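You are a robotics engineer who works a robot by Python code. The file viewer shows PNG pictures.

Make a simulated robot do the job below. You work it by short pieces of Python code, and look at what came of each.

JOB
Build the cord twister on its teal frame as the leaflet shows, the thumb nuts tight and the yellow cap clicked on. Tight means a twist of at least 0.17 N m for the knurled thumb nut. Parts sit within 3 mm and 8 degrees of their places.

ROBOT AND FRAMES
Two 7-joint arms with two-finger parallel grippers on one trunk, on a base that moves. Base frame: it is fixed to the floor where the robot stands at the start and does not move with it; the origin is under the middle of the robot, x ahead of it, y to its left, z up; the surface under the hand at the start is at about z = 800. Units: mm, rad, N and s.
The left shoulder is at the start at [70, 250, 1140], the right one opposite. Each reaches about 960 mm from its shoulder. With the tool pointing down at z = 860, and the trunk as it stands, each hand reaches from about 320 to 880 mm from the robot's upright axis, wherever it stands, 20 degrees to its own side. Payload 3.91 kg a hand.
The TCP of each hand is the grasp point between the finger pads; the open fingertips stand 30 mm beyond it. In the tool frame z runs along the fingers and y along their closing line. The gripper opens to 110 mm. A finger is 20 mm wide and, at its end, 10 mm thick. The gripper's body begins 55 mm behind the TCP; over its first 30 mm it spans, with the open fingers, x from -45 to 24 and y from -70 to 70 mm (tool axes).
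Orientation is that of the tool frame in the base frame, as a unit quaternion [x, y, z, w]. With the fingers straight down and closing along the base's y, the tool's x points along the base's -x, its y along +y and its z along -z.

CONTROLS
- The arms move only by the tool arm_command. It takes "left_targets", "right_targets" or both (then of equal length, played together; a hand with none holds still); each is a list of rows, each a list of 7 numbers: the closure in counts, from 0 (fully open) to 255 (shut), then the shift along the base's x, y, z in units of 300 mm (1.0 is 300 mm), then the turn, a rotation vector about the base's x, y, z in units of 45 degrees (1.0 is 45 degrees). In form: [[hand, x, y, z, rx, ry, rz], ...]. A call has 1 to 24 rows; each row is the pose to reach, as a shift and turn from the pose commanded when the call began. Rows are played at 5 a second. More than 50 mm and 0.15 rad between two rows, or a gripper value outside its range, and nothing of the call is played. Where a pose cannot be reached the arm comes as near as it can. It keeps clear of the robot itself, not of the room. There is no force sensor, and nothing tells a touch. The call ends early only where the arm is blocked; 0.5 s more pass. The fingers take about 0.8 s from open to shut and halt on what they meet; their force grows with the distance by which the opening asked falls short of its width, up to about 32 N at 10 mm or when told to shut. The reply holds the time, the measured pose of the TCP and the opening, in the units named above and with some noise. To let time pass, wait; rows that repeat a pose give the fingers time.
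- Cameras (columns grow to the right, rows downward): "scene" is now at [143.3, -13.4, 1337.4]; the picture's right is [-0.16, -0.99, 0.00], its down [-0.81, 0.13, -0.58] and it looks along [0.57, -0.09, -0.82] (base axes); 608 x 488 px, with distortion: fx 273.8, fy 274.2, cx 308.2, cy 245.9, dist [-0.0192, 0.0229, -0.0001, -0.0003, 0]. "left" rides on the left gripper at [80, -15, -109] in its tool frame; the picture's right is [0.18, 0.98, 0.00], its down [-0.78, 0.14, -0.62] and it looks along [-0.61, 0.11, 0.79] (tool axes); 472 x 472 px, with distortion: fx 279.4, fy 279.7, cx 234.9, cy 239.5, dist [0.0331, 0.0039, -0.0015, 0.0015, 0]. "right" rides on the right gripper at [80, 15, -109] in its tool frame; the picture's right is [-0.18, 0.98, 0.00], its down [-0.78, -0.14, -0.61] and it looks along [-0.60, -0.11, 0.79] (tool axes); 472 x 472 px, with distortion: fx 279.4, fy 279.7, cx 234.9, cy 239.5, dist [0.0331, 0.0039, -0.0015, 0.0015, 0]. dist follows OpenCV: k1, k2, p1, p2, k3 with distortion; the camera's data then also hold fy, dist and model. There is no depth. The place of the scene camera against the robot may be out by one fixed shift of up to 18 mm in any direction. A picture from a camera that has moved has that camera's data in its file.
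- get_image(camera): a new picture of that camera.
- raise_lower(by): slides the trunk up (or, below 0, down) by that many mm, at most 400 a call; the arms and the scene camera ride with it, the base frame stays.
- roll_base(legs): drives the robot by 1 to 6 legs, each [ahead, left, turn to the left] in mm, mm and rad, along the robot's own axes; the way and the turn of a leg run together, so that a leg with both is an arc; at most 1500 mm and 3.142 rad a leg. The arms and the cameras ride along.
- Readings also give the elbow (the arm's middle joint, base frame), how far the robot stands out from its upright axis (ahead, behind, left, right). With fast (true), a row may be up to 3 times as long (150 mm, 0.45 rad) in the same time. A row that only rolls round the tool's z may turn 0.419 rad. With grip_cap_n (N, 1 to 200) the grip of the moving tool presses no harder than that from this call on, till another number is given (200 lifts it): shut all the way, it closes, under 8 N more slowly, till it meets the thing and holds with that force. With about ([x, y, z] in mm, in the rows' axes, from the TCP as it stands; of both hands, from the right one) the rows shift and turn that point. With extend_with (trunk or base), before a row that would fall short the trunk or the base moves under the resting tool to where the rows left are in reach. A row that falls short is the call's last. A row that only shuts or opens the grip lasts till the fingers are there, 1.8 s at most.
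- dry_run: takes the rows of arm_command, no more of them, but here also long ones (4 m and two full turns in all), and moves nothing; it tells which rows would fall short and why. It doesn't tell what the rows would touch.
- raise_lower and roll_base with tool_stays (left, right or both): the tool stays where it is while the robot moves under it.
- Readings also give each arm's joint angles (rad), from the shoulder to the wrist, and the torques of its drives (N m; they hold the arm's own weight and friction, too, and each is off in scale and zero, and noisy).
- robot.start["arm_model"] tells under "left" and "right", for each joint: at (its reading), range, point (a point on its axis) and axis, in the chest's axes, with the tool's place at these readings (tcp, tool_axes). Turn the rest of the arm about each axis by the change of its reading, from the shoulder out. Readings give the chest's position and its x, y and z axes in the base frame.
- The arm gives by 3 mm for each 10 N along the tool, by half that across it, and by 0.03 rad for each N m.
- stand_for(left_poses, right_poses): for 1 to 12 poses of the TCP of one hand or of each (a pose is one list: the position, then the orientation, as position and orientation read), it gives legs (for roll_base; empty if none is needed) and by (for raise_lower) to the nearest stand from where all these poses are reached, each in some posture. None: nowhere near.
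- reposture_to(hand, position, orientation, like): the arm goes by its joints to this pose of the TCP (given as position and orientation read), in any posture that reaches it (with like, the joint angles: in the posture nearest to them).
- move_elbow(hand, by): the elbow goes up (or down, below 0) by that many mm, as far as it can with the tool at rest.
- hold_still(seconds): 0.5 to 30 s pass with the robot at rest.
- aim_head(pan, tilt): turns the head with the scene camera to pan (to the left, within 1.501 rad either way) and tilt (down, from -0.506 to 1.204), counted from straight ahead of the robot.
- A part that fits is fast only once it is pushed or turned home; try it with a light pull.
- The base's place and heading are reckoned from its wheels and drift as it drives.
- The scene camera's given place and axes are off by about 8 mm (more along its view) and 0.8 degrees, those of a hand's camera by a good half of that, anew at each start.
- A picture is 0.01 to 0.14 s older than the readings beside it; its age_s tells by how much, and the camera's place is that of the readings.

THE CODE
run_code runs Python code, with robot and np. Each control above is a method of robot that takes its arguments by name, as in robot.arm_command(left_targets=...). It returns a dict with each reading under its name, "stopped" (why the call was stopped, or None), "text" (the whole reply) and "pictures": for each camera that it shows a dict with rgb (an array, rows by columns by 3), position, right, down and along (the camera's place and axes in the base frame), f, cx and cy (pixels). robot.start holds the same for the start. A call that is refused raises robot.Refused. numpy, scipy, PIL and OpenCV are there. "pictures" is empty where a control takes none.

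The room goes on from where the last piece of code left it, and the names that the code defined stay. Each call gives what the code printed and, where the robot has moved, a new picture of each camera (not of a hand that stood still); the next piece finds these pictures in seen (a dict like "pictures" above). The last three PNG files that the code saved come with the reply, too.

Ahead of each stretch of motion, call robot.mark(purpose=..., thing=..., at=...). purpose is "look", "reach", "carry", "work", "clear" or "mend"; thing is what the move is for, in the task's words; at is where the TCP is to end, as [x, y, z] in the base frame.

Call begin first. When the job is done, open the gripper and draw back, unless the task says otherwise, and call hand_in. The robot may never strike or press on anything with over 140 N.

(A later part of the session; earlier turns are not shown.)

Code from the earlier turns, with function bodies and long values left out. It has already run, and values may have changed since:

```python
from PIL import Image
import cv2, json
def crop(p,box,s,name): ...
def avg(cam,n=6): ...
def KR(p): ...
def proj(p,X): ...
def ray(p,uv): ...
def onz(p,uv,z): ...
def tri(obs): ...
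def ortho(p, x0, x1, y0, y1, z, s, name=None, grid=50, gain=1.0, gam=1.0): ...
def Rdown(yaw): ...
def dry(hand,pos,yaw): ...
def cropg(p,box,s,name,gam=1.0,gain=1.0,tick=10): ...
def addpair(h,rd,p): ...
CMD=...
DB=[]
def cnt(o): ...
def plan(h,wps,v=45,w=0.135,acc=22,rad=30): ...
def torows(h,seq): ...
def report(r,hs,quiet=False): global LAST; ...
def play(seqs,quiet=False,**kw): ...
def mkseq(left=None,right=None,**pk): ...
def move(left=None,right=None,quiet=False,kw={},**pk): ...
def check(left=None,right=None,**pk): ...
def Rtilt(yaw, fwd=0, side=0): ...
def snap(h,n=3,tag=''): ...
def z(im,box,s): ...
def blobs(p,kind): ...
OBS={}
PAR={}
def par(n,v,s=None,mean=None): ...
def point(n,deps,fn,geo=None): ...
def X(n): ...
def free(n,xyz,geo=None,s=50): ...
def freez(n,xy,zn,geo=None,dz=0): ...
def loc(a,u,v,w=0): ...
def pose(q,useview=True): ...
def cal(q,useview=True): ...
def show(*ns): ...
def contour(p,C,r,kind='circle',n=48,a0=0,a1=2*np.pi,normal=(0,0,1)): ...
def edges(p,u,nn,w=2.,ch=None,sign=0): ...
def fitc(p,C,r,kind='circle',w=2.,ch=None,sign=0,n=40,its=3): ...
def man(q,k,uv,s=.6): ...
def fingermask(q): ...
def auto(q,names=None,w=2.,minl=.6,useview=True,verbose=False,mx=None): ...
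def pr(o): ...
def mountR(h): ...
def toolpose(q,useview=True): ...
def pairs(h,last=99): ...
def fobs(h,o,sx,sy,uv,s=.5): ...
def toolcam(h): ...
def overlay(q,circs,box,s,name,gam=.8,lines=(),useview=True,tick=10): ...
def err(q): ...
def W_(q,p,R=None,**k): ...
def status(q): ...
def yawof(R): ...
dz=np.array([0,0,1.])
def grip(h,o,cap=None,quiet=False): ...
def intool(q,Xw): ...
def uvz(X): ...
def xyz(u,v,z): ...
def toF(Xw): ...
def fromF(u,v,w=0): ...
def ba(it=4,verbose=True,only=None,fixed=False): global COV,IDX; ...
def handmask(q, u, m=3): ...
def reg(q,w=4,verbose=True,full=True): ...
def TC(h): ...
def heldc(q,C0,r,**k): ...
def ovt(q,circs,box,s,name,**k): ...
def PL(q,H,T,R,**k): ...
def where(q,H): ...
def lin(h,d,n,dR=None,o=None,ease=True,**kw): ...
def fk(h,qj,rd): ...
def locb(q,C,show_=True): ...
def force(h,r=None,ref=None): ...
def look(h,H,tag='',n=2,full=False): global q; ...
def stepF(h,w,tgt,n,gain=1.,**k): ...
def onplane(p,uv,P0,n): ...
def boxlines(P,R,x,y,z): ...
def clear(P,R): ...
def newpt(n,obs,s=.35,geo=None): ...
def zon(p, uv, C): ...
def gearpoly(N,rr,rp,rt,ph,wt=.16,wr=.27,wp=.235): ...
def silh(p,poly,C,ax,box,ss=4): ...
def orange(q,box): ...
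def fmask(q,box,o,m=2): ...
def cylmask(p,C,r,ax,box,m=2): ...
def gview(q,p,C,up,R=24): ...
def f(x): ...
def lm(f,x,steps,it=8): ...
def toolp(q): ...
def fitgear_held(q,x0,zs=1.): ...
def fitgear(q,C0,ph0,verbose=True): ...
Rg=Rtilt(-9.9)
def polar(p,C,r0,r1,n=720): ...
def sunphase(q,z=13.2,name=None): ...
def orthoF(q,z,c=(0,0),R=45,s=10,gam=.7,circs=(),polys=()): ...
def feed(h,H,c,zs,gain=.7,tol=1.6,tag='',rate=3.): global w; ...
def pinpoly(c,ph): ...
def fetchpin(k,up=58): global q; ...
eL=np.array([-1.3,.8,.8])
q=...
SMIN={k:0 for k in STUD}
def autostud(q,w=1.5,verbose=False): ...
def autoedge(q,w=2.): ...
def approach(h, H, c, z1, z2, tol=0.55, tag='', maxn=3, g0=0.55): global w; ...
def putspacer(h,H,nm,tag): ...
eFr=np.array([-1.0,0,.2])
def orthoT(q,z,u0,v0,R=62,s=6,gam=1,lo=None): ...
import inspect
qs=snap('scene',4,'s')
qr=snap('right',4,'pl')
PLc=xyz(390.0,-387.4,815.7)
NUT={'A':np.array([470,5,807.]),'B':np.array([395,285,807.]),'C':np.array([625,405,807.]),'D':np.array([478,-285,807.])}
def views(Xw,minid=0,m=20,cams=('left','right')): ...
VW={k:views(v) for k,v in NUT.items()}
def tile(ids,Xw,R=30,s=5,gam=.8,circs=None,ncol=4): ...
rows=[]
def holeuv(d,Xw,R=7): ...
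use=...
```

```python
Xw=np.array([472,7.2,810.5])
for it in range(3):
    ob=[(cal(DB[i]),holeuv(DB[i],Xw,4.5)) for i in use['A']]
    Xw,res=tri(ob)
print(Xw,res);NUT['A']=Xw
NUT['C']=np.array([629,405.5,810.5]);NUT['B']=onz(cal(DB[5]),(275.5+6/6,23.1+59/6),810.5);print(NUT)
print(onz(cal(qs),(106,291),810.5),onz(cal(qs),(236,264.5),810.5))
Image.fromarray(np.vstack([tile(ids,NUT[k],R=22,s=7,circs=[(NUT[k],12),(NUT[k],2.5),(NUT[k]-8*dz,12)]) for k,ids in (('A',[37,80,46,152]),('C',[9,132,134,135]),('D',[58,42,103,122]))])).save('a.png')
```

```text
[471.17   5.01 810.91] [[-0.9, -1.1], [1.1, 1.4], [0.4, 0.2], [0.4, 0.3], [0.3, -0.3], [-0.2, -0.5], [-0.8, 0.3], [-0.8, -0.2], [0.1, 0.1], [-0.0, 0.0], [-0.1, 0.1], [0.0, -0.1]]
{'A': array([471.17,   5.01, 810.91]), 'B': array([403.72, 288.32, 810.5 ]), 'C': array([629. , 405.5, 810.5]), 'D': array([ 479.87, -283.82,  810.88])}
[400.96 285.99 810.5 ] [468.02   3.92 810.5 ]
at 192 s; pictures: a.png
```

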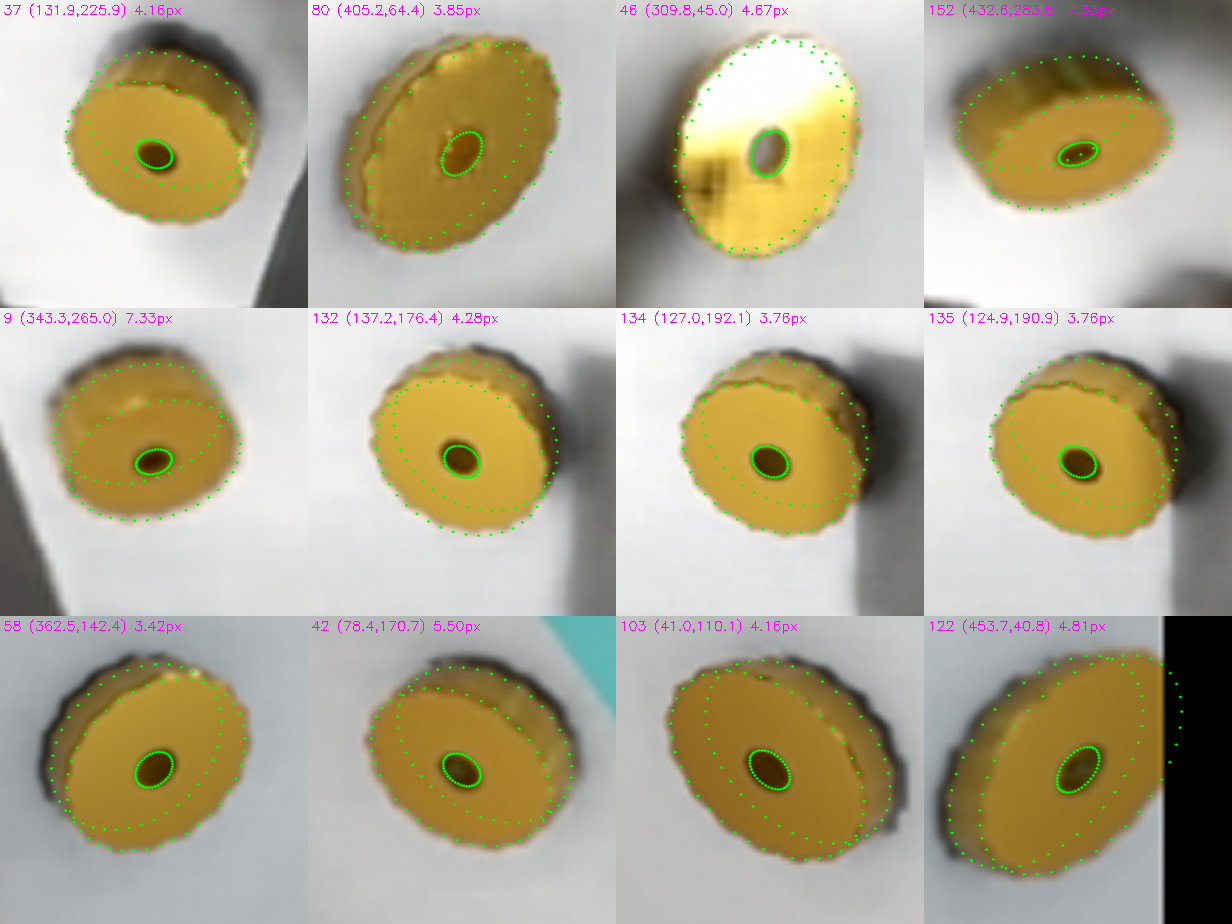

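```python
robot.mark(purpose='clear',thing='black spacer',at=list(CMD['left'][0]+80*dz))
grip('left',24,quiet=True);SMIN['NL']=17
hC=NUT['C'].copy();hC[2]=866
robot.mark(purpose='reach',thing='thumb nut (left hand), clear plate (right hand)',at=list(hC))
p0=CMD['left'][0]
LW=[dict(p=p0+45*dz,o=24,v=110),dict(p=p0+85*dz+[0,15,0],o=28,v=200),dict(p=[480,130,985],o=40),dict(p=hC+[-15,-25,75],o=40),dict(p=hC,R=Rg,o=40)]
P,R=toolpose(qr);H=intool(qr,PLc)
RW=[dict(p=CMD['right'][0]+[PLc[0]-P[0],PLc[1]-P[1],-26.],v=25)]
print(RW);r=check(left=LW,right=RW)
cropg(DB[132],(0,0,472,472),2,'a.png',gam=.8,tick=50);
```

```text
[{'p': array([ 319.48, -448.92,  853.3 ]), 'v': 25}]
20 rows: every row is in reach
at 193 s; pictures: scene, left, a.png
```

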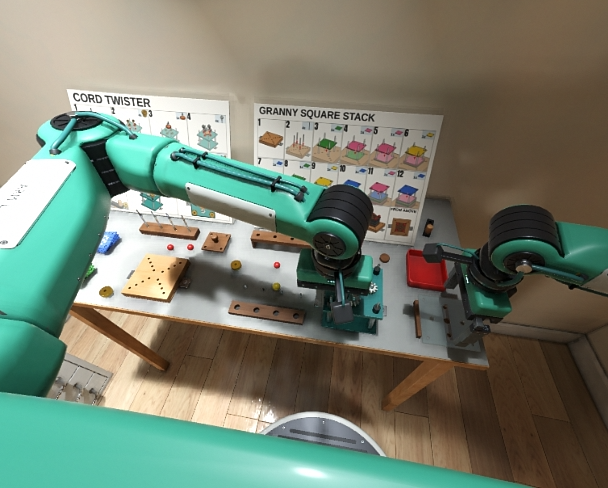

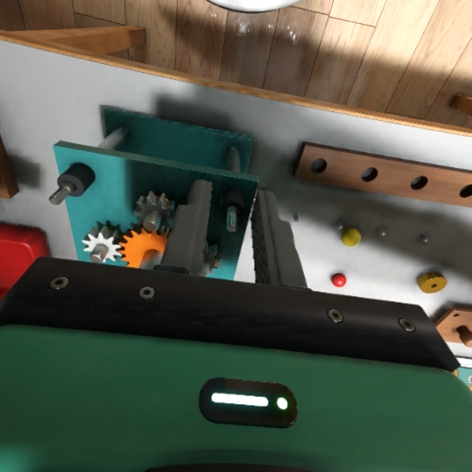

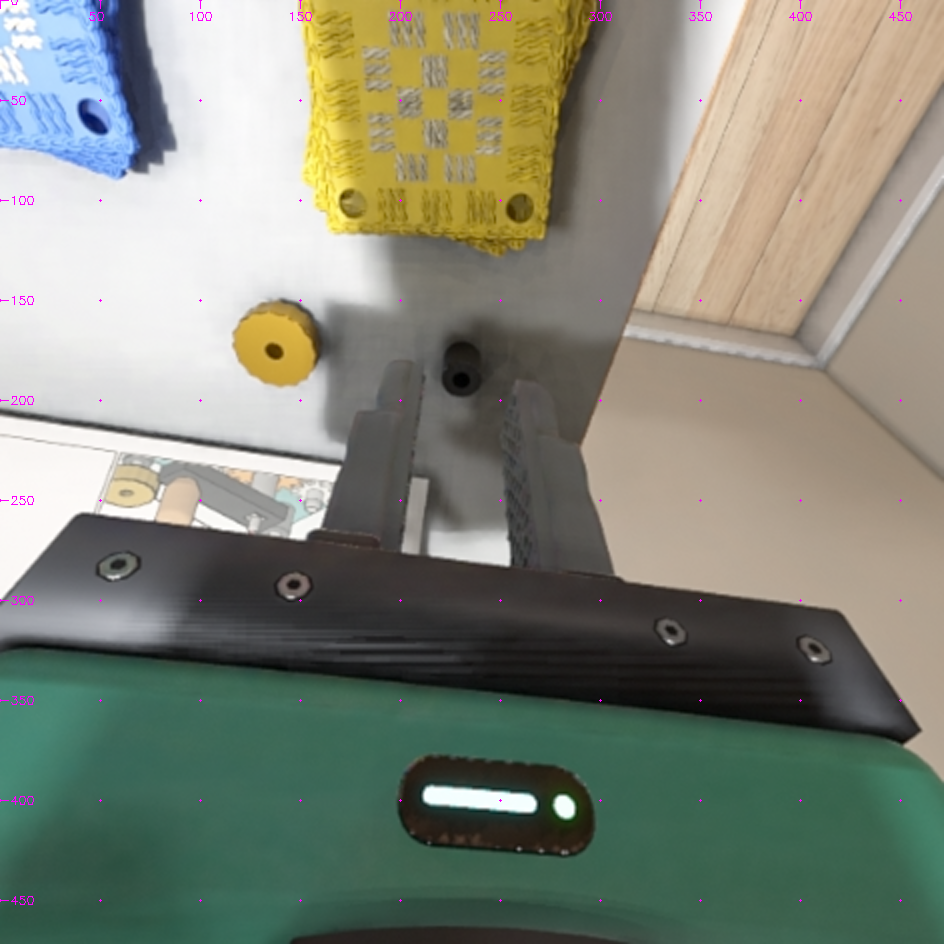

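```python
print(uvz(NUT['C']),clear(np.r_[NUT['C'][:2],833],Rg))
move(left=LW,right=RW)
qr=snap('right',4,'pl2');ql=snap('left',3,'nC');status(qr);status(ql)
im=orthoT(qr,815.7,390,-387.4,R=66,s=7);Image.fromarray(im).save('a.png')
```

```text
[550.8  506.64 810.5 ] ('wall', np.float64(192.2), 'leaflet', np.float64(-905.7), 'lowest', np.float64(888.0))
left t=198.2 cmd [629.  405.5 866. ] err [-2.1  0.   1.7] rot(mrad) [-2.  2. -3.] open 40.5 
  q [1.408, 1.241, -1.566, 1.154, 1.583, -1.412, -0.108] tau [19.14, 2.98, 11.34, -0.64, -0.1, -0.26, -0.13] chest [-48.0, -171.3, 1141.0]
right t=198.2 cmd [ 319.48 -448.92  853.3 ] err [-0.98 -0.28  0.  ] rot(mrad) [-1.  4.  3.] open 108.7 
  q [1.23, 0.977, -1.503, 2.299, -1.854, 1.536, -0.237] tau [14.16, 6.03, 9.15, 1.86, -0.17, -0.06, -0.21] chest [-48.0, -171.3, 1141.0]
id 153 TCP [ 319.13 -447.26  854.49] z-axis [   -2.7     0.5 -1000. ] yaw -99.77 | err [-0.35  1.66  1.19] [0.5 2.7 2.2] rd-err [-0.63 -1.94 -1.19]
id 154 TCP [627.65 405.24 866.67] z-axis [   -1.7    -0.5 -1000. ] yaw -10.09 | err [-1.35 -0.26  0.67] [-0.5  1.7 -3.2] rd-err [-0.75  0.26  1.03]
at 198 s; pictures: scene, right, left, a.png
```

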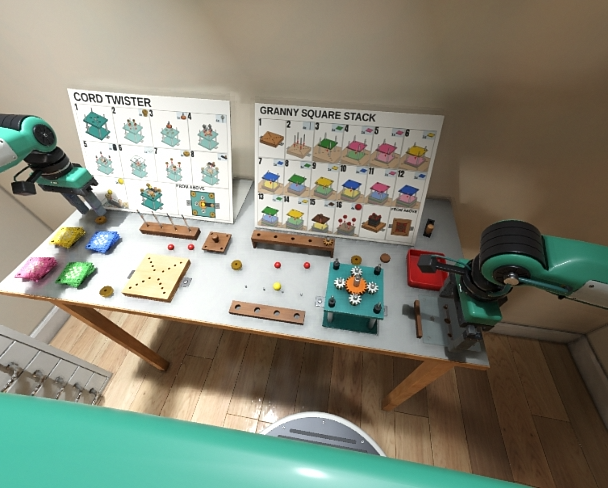

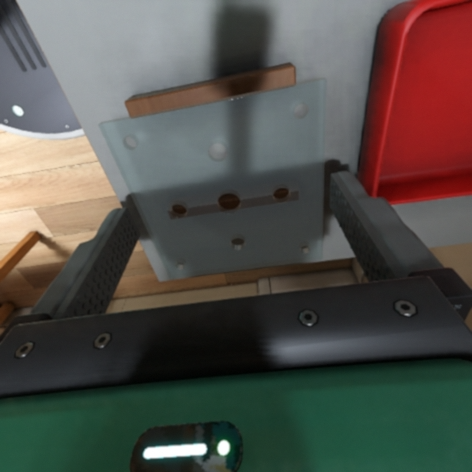

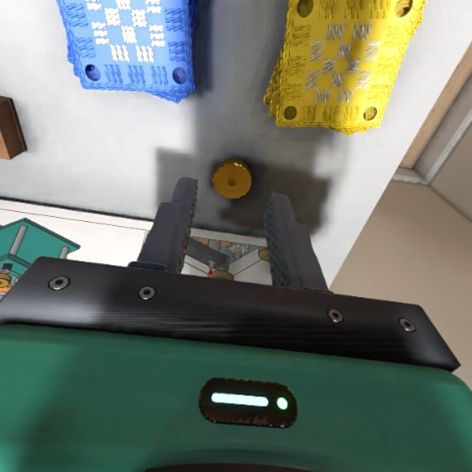

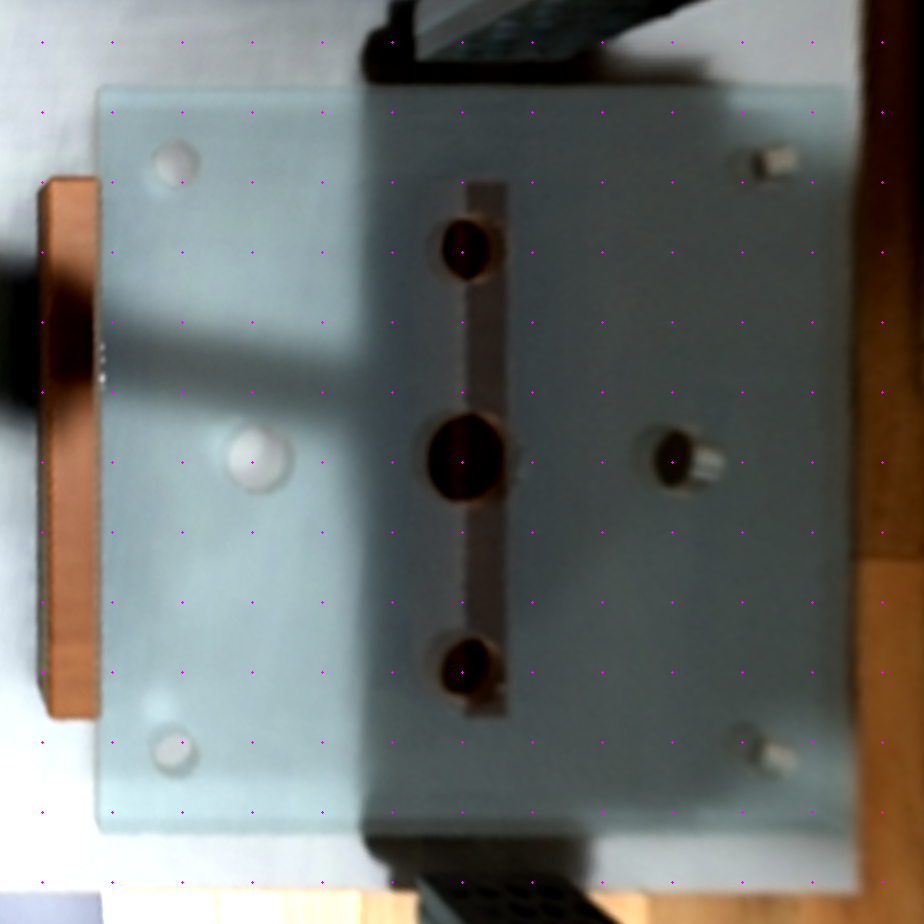

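```python
PL2=xyz(390.55,-387.8,815.6);print('plate in tool',intool(qr,PL2))
for s_ in (1,-1): print('edge',intool(qr,xyz(390.55+53*s_,-387.8,815.6)))
tp=toolp(qr)
c=overlay(tp,[],(100,140,380,260),4,'a.png',gam=.6,lines=[[[9.5,s_*55.7,20],[9.5,s_*55.7,30.5],[9.5,s_*55.7,44],[-9.5,s_*55.7,44],[-9.5,s_*55.7,30.5],[9.5,s_*55.7,30.5]] for s_ in (1,-1)])
uv=holeuv(ql,NUT['C'],4.5);nC=onz(cal(ql),uv,810.8);print(nC,intool(ql,nC))
overlay(ql,[(nC,12.2),(nC,2.5)],(190,140,280,220),8,'b.png');
```

```text
plate in tool [-1.39  0.05 38.89]
edge [-1.41 53.05 38.74]
edge [ -1.36 -52.95  39.03]
[628.64 404.7  810.8 ] [-1.16 -0.31 55.87]
at 198 s; pictures: a.png, b.png
```

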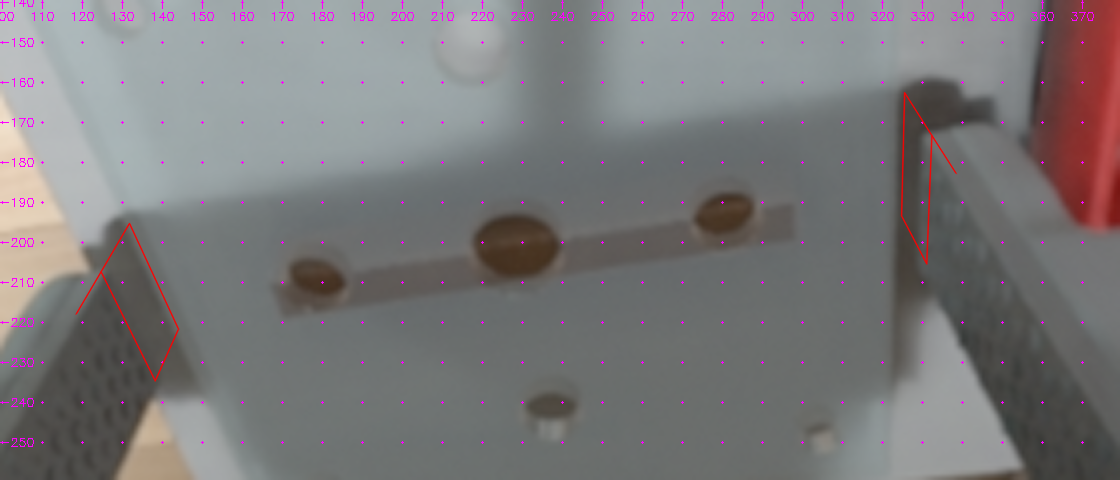

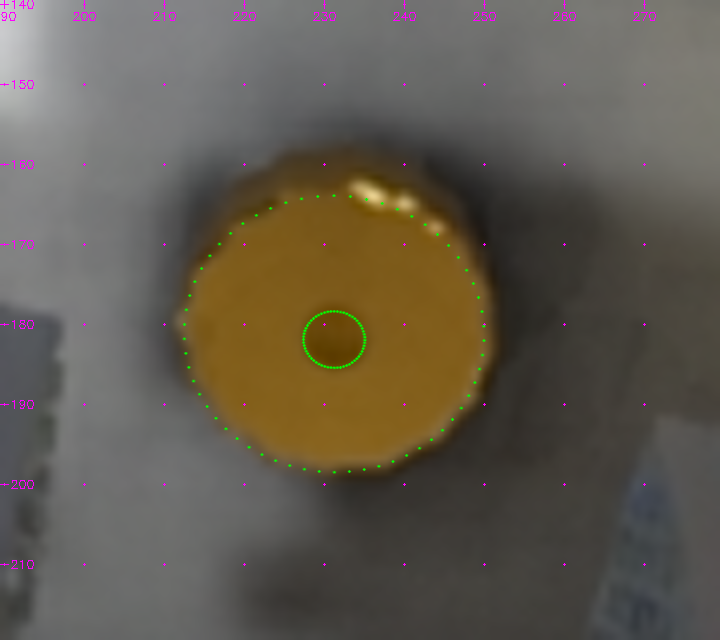

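```python
robot.mark(purpose='reach',thing='clear plate (right hand), thumb nut (left hand)',at=list(CMD['right'][0]-16*dz))
P,R=toolpose(qr);dR_=R.apply([-1.0,0,0])-16*dz
P,R=toolpose(ql);dL_=R.apply([-1.0,-.3,0])-33.8*dz
n=6;ts=1-(1-np.arange(1,n+1)/n)**1.6
play({'left':[(CMD['left'][0]+dL_*t,CMD['left'][1],40-4*t) for t in ts],'right':[(CMD['right'][0]+dR_*t,CMD['right'][1],110.) for t in ts]})
qr=snap('right',4,'pl3');ql=snap('left',3,'nC2');status(qr);status(ql)
im=orthoT(qr,815.7,390,-387.4,R=66,s=7);Image.fromarray(im).save('a.png')
uv=holeuv(ql,NUT['C'],4.5);nC2=onz(cal(ql),uv,810.8);print(nC2,intool(ql,nC2))
```

```text
left t=199.9 cmd [629.93 405.03 832.2 ] err [-2.53 -1.43  2.3 ] rot(mrad) [-5.  6. -3.] open 36.6 
  q [1.346, 1.22, -1.566, 1.121, 1.595, -1.353, -0.12] tau [19.53, 4.46, 10.74, -0.33, -0.07, -0.18, -0.07] chest [-48.1, -171.2, 1141.0]
right t=199.9 cmd [ 319.31 -449.91  837.3 ] err [-1.21 -0.79 -0.1 ] rot(mrad) [-1.  4.  3.] open 108.7 
  q [1.201, 0.979, -1.518, 2.286, -1.892, 1.513, -0.244] tau [14.22, 5.35, 8.48, 2.42, -0.14, -0.05, -0.26] chest [-48.1, -171.2, 1141.0]
id 155 TCP [ 318.23 -449.56  839.47] z-axis [   -4.6     0.1 -1000. ] yaw -99.84 | err [-1.09  0.34  2.17] [0.2 4.6 1. ] rd-err [-0.13 -1.14 -2.27]
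id 156 TCP [628.25 405.24 833.01] z-axis [   -6.3    -3.9 -1000. ] yaw -10.11 | err [-1.68  0.21  0.81] [-4.   6.3 -3.7] rd-err [-0.85 -1.64  1.49]
[628.37 405.11 810.8 ] [-0.26  0.01 22.21]
at 200 s; pictures: scene, right, left, a.png
```

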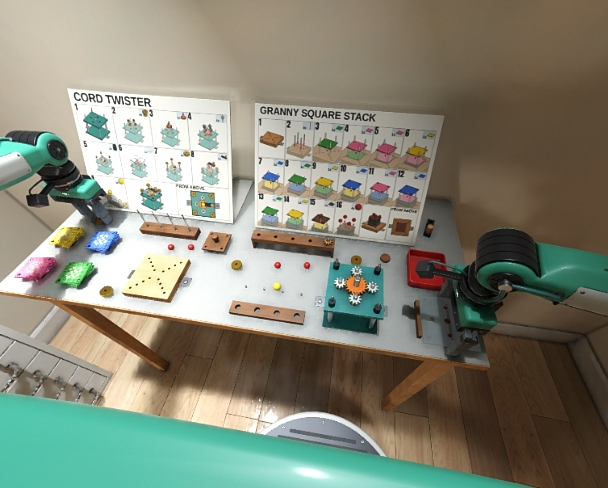

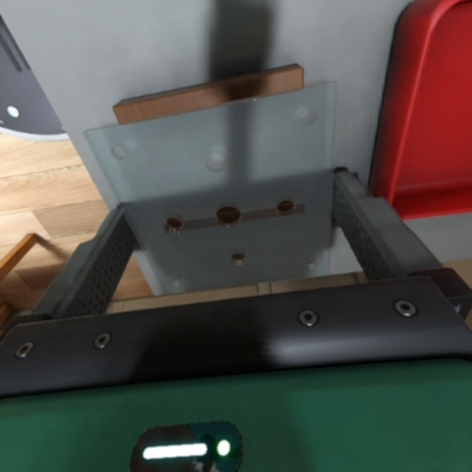

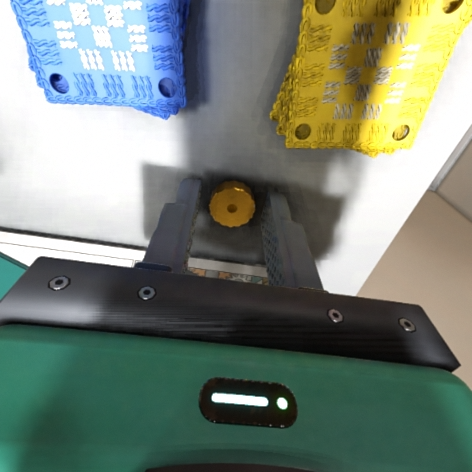

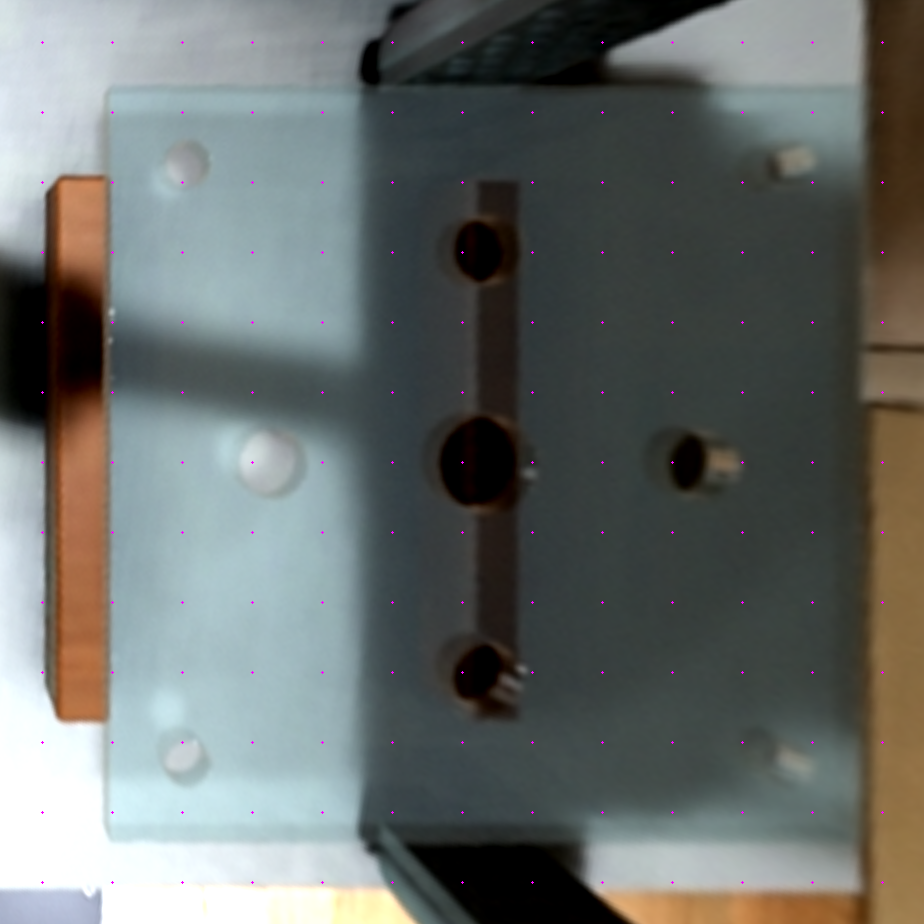

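```python
play({'left':[(CMD['left'][0],CMD['left'][1],12.)],'right':[(CMD['right'][0],CMD['right'][1],90.)]},grip_cap_n=200)
qr=snap('right',5,'pl4');ql=snap('left',4,'nC3')
def orthoTool(q,z,R=62,s=7,c=(0,0),gam=1,circs=(),lo=None):
    p=toolp(q);g=np.arange(-R,R,1/s);YY,XX=np.meshgrid(g+c[1],-g+c[0]);uv=proj(p,np.stack([XX,YY,XX*0+z],-1)).astype(np.float32)
    im=cv2.remap(q['f32'],uv[...,0],uv[...,1],cv2.INTER_CUBIC);a,b=lo or np.percentile(im[im.sum(2)>0],[3,97]);im=(255*np.clip((im-a)/(b-a),0,1)**gam).astype(np.uint8)
    for x,y,r in circs: cv2.circle(im,(int(round((y-c[1]+R)*s*8)),int(round((R-(x-c[0]))*s*8))),int(r*s*8),(0,255,0),1,cv2.LINE_AA,3)
    return im
HOL=[(0,0,6.75)]+[(a*42,b*42,3.2) for a in(1,-1) for b in(1,-1)]+[(30,0,4.7),(-30,0,4.7),(0,30,4.7),(0,-30,4.7)]
Image.fromarray(orthoTool(qr,23,circs=[(x-.8,y-.3,r) for x,y,r in HOL])).save('a.png')
Image.fromarray(orthoTool(ql,22.2,R=20,s=16,gam=.7,circs=[(-.2,0,2.5),(-.2,0,12.3)])).save('b.png')
```

```text
left t=200.5 cmd [629.93 405.03 832.2 ] err [-1.13  0.77  1.9 ] rot(mrad) [-5.  6. -3.] open 23.7 
  q [1.346, 1.218, -1.566, 1.117, 1.597, -1.354, -0.124] tau [18.91, 4.02, 10.43, -0.26, -0.06, -0.19, -0.02] chest [-48.1, -171.2, 1141.0]
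right t=200.5 cmd [ 319.31 -449.91  837.3 ] err [-1.21 -0.29  0.2 ] rot(mrad) [0. 6. 1.] open 105.7 
  q [1.203, 0.976, -1.518, 2.286, -1.89, 1.517, -0.243] tau [14.63, 5.17, 8.96, 2.08, -0.29, -0.1, -0.3] chest [-48.1, -171.2, 1141.0]
at 201 s; pictures: scene, right, left, a.png, b.png
```

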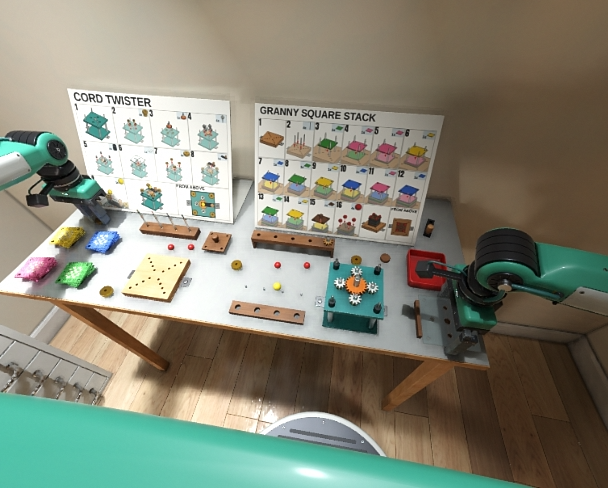

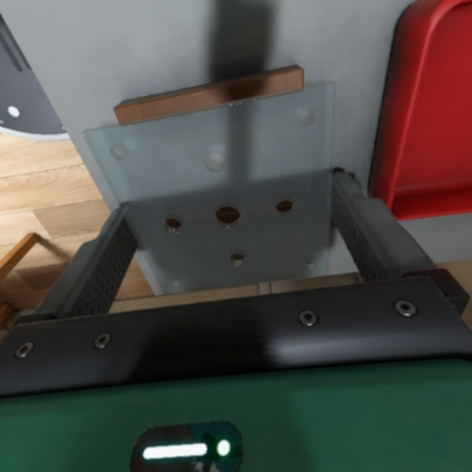

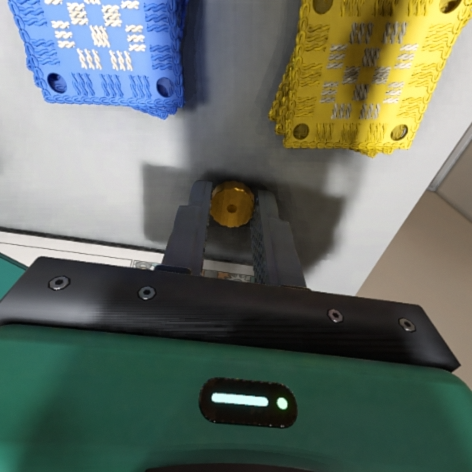

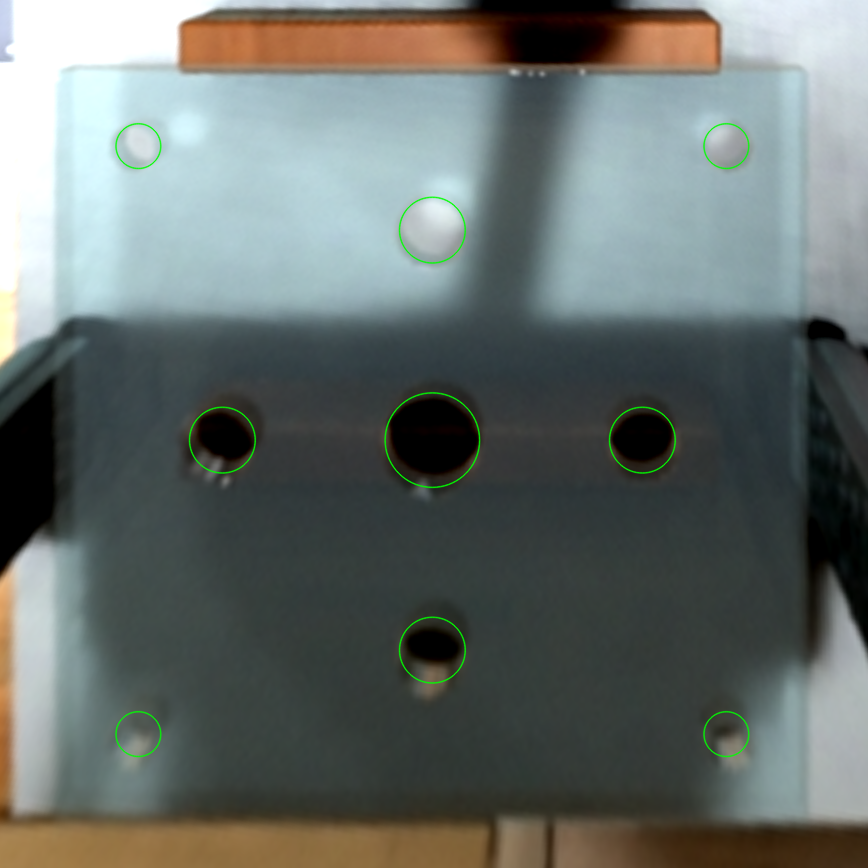

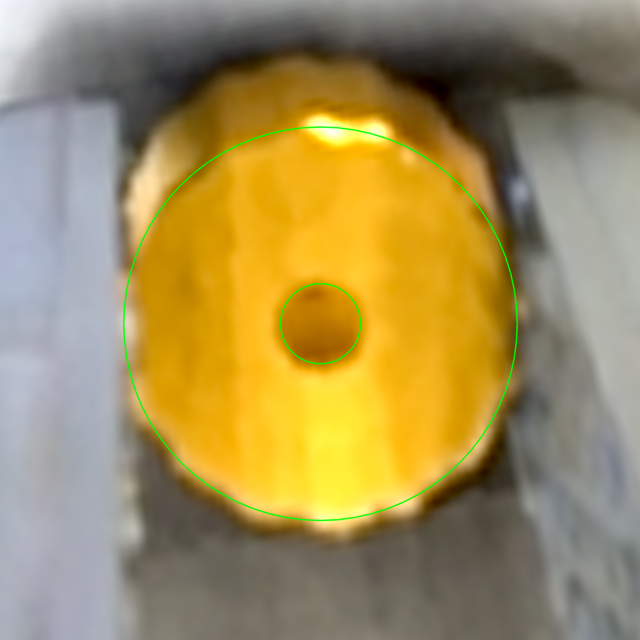

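```python
HP=np.array([-.8,-.3,27.3])   # centre of the plate's underside in the right tool
HN=np.array([-.3,.05,34.2])   # nut's underside in the left tool
Rp=Rtilt(-99.85)
tg=fromF(0,0,60)-Rp.apply(HP)-np.array(eFr);print(tg,eFr,eL)
p0=CMD['right'][0]
RW=[dict(p=p0+30*dz,v=90),dict(p=np.r_[p0[:2]+[0,10],950]),dict(p=np.r_[(p0[:2]+tg[:2]*1.)/2,tg[2]+14]),dict(p=tg+8*dz+[0,-15,0]),dict(p=tg,R=Rp,v=40)]
p0=CMD['left'][0]
LW=[dict(p=p0+40*dz,v=120),dict(p=p0+[-25,-10,120]),dict(p=[500,250,990],R=Rtilt(15)),dict(p=[430,70,990],R=Rtilt(45))]
r=check(left=LW,right=RW)
if 'every row' in r['text']:
    robot.mark(purpose='carry',thing='clear plate',at=list(tg))
    move(left=LW,right=RW)
    w=look('right',HP,'plate hover',n=4)
    cropg(q,(60,40,400,330),3,'a.png',gam=.7,tick=20)
```

```text
[ 365.05 -258.2   963.08] [-1.   0.   0.2] [-1.3  0.8  0.8]
13 rows: every row is in reach
left t=203.6 cmd [430.  70. 990.] err [-1.8  0.8  2.3] rot(mrad) [ 3. -1.  0.] open 23.7 
  q [1.621, 1.218, -1.492, 2.246, 1.658, -1.658, 1.976] tau [15.1, -0.01, 11.11, -1.14, 0.07, -0.08, -0.08] chest [-46.7, -170.6, 1140.8]
right t=203.6 cmd [ 365.05 -258.2   963.08] err [ 0.65 -0.3   0.72] rot(mrad) [0. 6. 1.] open 105.7 
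  q [1.464, 0.405, -1.421, 2.098, -1.6, 1.712, 0.127] tau [19.68, 0.56, 10.74, -0.42, -0.14, -0.21, -0.18] chest [-46.7, -170.6, 1140.8]
plate hover id 159 in F [ 1.15 -0.2  60.71] tilt [-4. -1.] yaw -99.8 err [ 0.22 -0.37  0.9 ] marks 18 open 105.7 tau [19.68, 0.56, 10.74, -0.42]
at 204 s; pictures: scene, right, left, a.png
```

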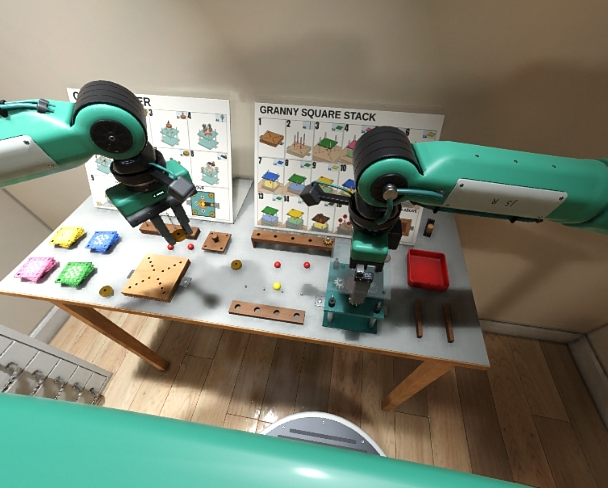

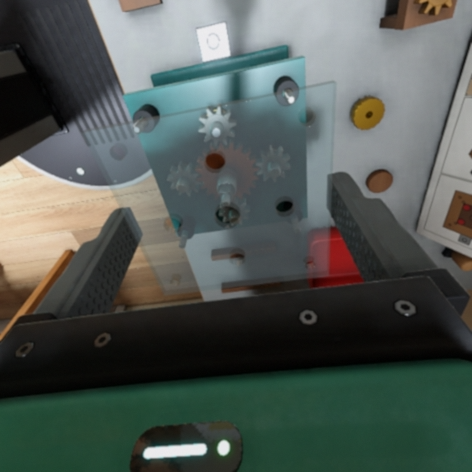

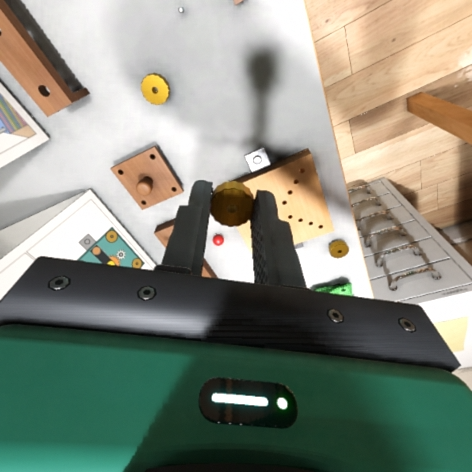

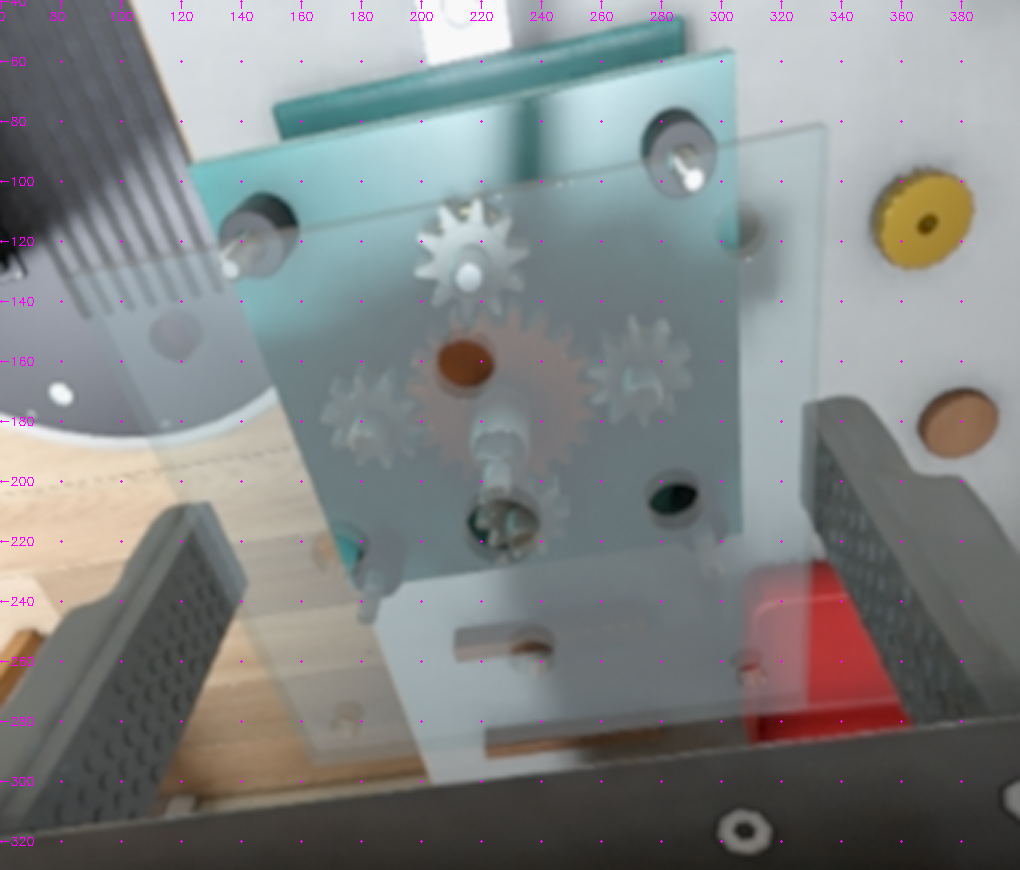

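```python
def plov(q,name,box=(90,70,350,300),s=5,zt=23.2,th=4.,c=(-.8,-.3),studs=True):
    P,R=toolpose(q);cs=[]
    for x,y,r in HOL:
        for z in (zt,zt+th): cs.append((P+R.apply([x+c[0],y+c[1],z]),r))
    ls=[[fromF(55*a,55*b,0) for a,b in((1,1),(1,-1),(-1,-1),(-1,1),(1,1))]]
    if studs:
        for a in(1,-1):
            for b in(1,-1): ls.append([fromF(42*a,42*b,15),fromF(42*a,42*b,30.5)])
        ls.append([fromF(0,0,15),fromF(0,0,52)])
        for a,b in((30,0),(-30,0),(0,30),(0,-30)): ls.append([fromF(a,b,13),fromF(a,b,23)])
    p=cal(q);im=cropg(q,box,s,None,gam=1,tick=0).astype(np.float32);a,b=np.percentile(im,[1,99]);im=(255*np.clip((im-a)/(b-a),0,1)).astype(np.uint8)
    T=lambda u:np.round(((u-np.array(box[:2])+.5)*s-.5)*8).astype(np.int32)
    for j,cc in enumerate(cs):
        for a in T(contour(p,cc[0],cc[1],'circle',24)[0]): cv2.circle(im,tuple(int(x) for x in a),6,(0,255,0) if j%2==0 else (255,255,0),-1,cv2.LINE_AA,3)
    for l in ls: cv2.polylines(im,[T(proj(p,np.array(l)))],False,(255,0,0),1,cv2.LINE_AA,3)
    Image.fromarray(im).save(name)
plov(q,'a.png')
print([k[1] for k in OBS if k[0]==q['id']],PAR['v%d'%q['id']])
```

```text
['eF-50', 'eF-33', 'eF-20', 'eF-7', 'eF7', 'eF50', 'eN-50', 'eN-20', 'eN-7', 'eN7', 'eN20', 'eN33', 'eR-33', 'eR-20', 'eR7', 'tFR17', 'tNR17', 'tNR27'] [ 0.95 -0.12  0.61  0.    0.   -0.  ]
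at 204 s; pictures: a.png
```

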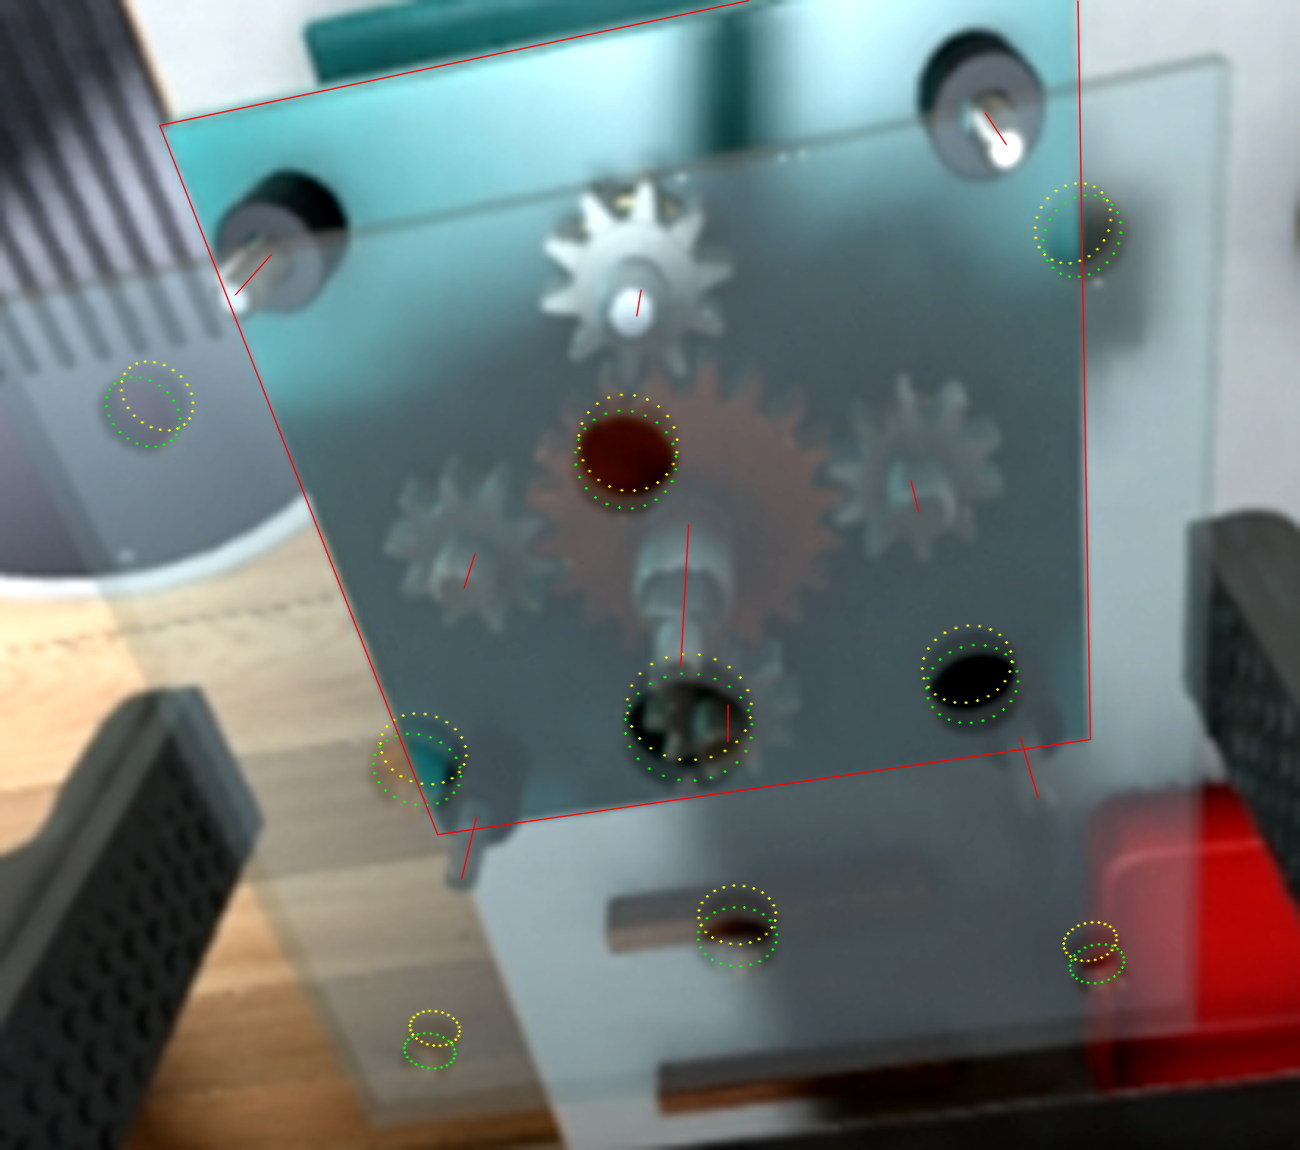

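```python
HP=np.array([-.9,-.3,27.1])
robot.mark(purpose='carry',thing='clear plate',at=list(fromF(0,0,42)))
stepF('right',w,[0,0,41],5,gain=.6);w=look('right',HP,'pl',n=4)
plov(q,'a.png',zt=22.1,th=5,c=HP[:2])
```

```text
pl id 160 in F [-0.69  0.08 40.91] tilt [-6.  0.] yaw -99.8 err [-0.83  0.06  0.62] marks 20 open 105.7 tau [20.01, 1.73, 10.78, -0.43]
at 205 s; pictures: scene, right, a.png
```

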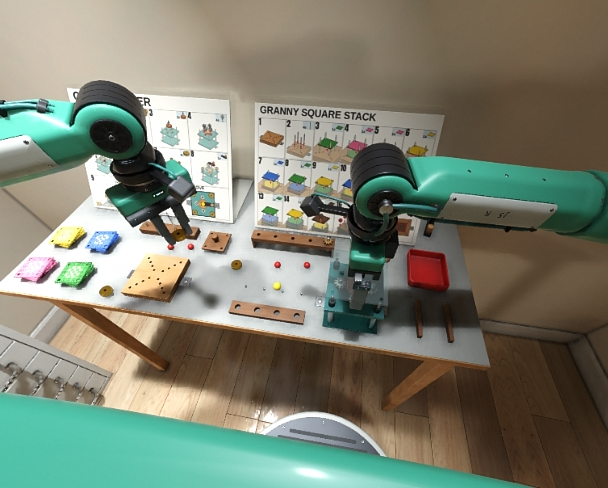

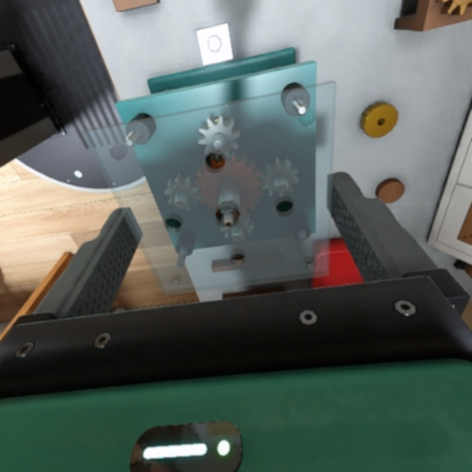

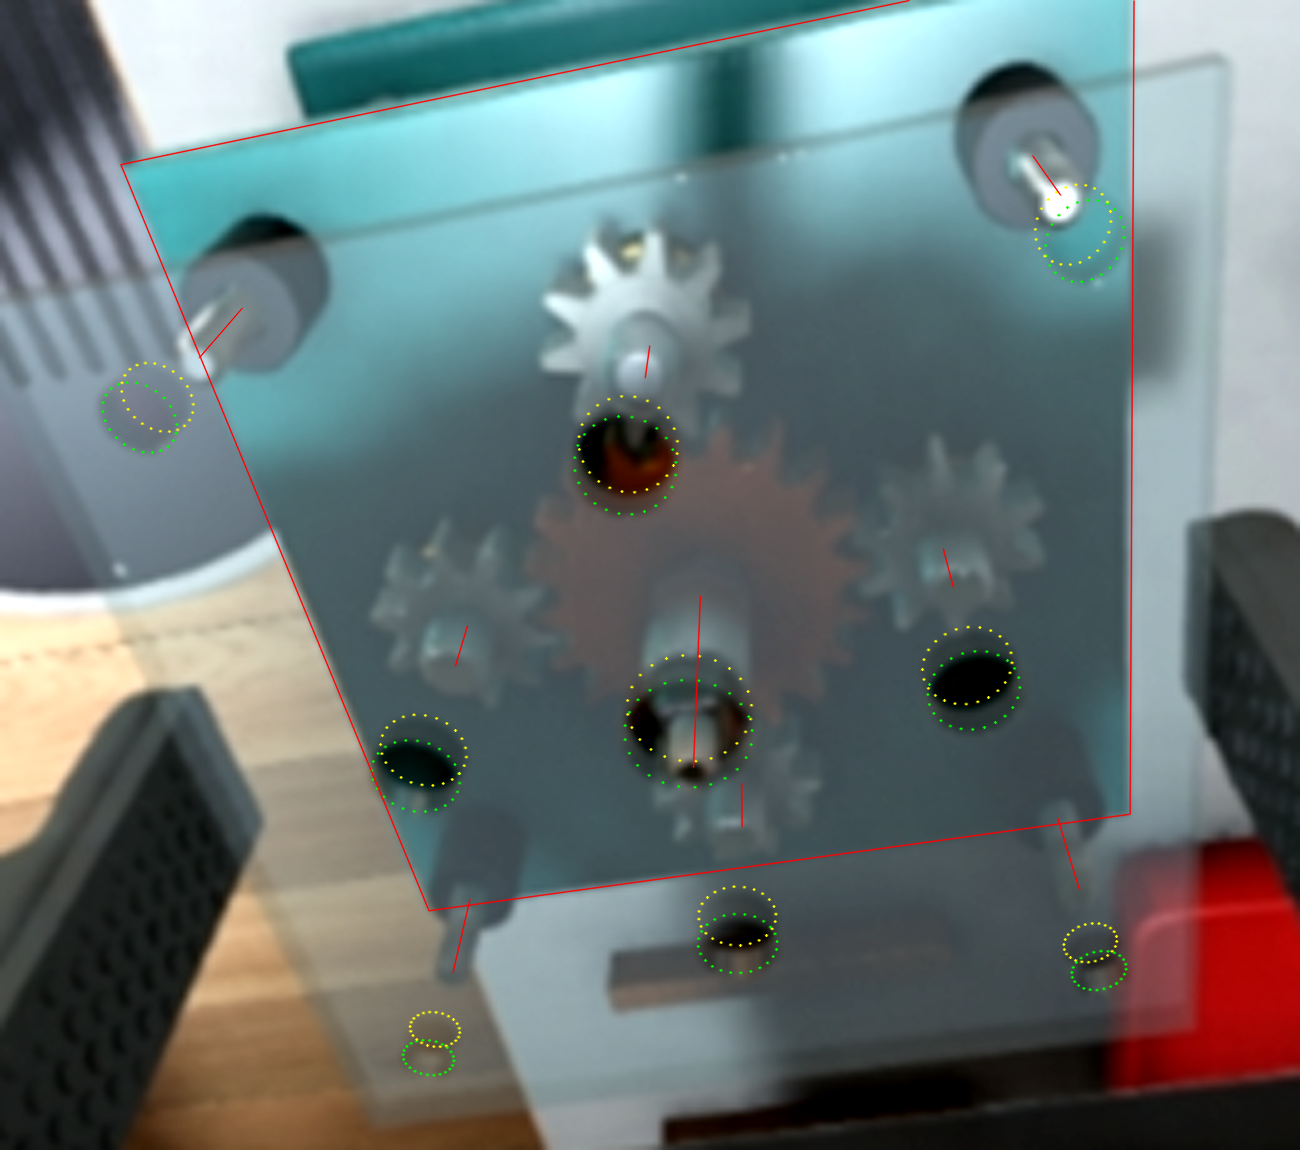

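```python
ok=feed('right',HP,(0,0),[37.5,33],gain=.7,tag='pl',rate=2.)
plov(q,'a.png',zt=22.1,th=5,c=HP[:2])
```

```text
pl id 161 in F [-0.45 -0.18 38.33] tilt [-6. -0.] yaw -99.8 err [-1.1  -0.09  1.45] marks 17 open 105.7 tau [20.21, 1.61, 10.26, -0.3]
pl id 162 in F [-0.91  0.49 32.65] tilt [-4. -1.] yaw -99.7 err [-1.84  0.6   1.1 ] marks 17 open 105.7 tau [19.27, 3.06, 10.12, -0.04]
at 207 s; pictures: scene, right, a.png
```

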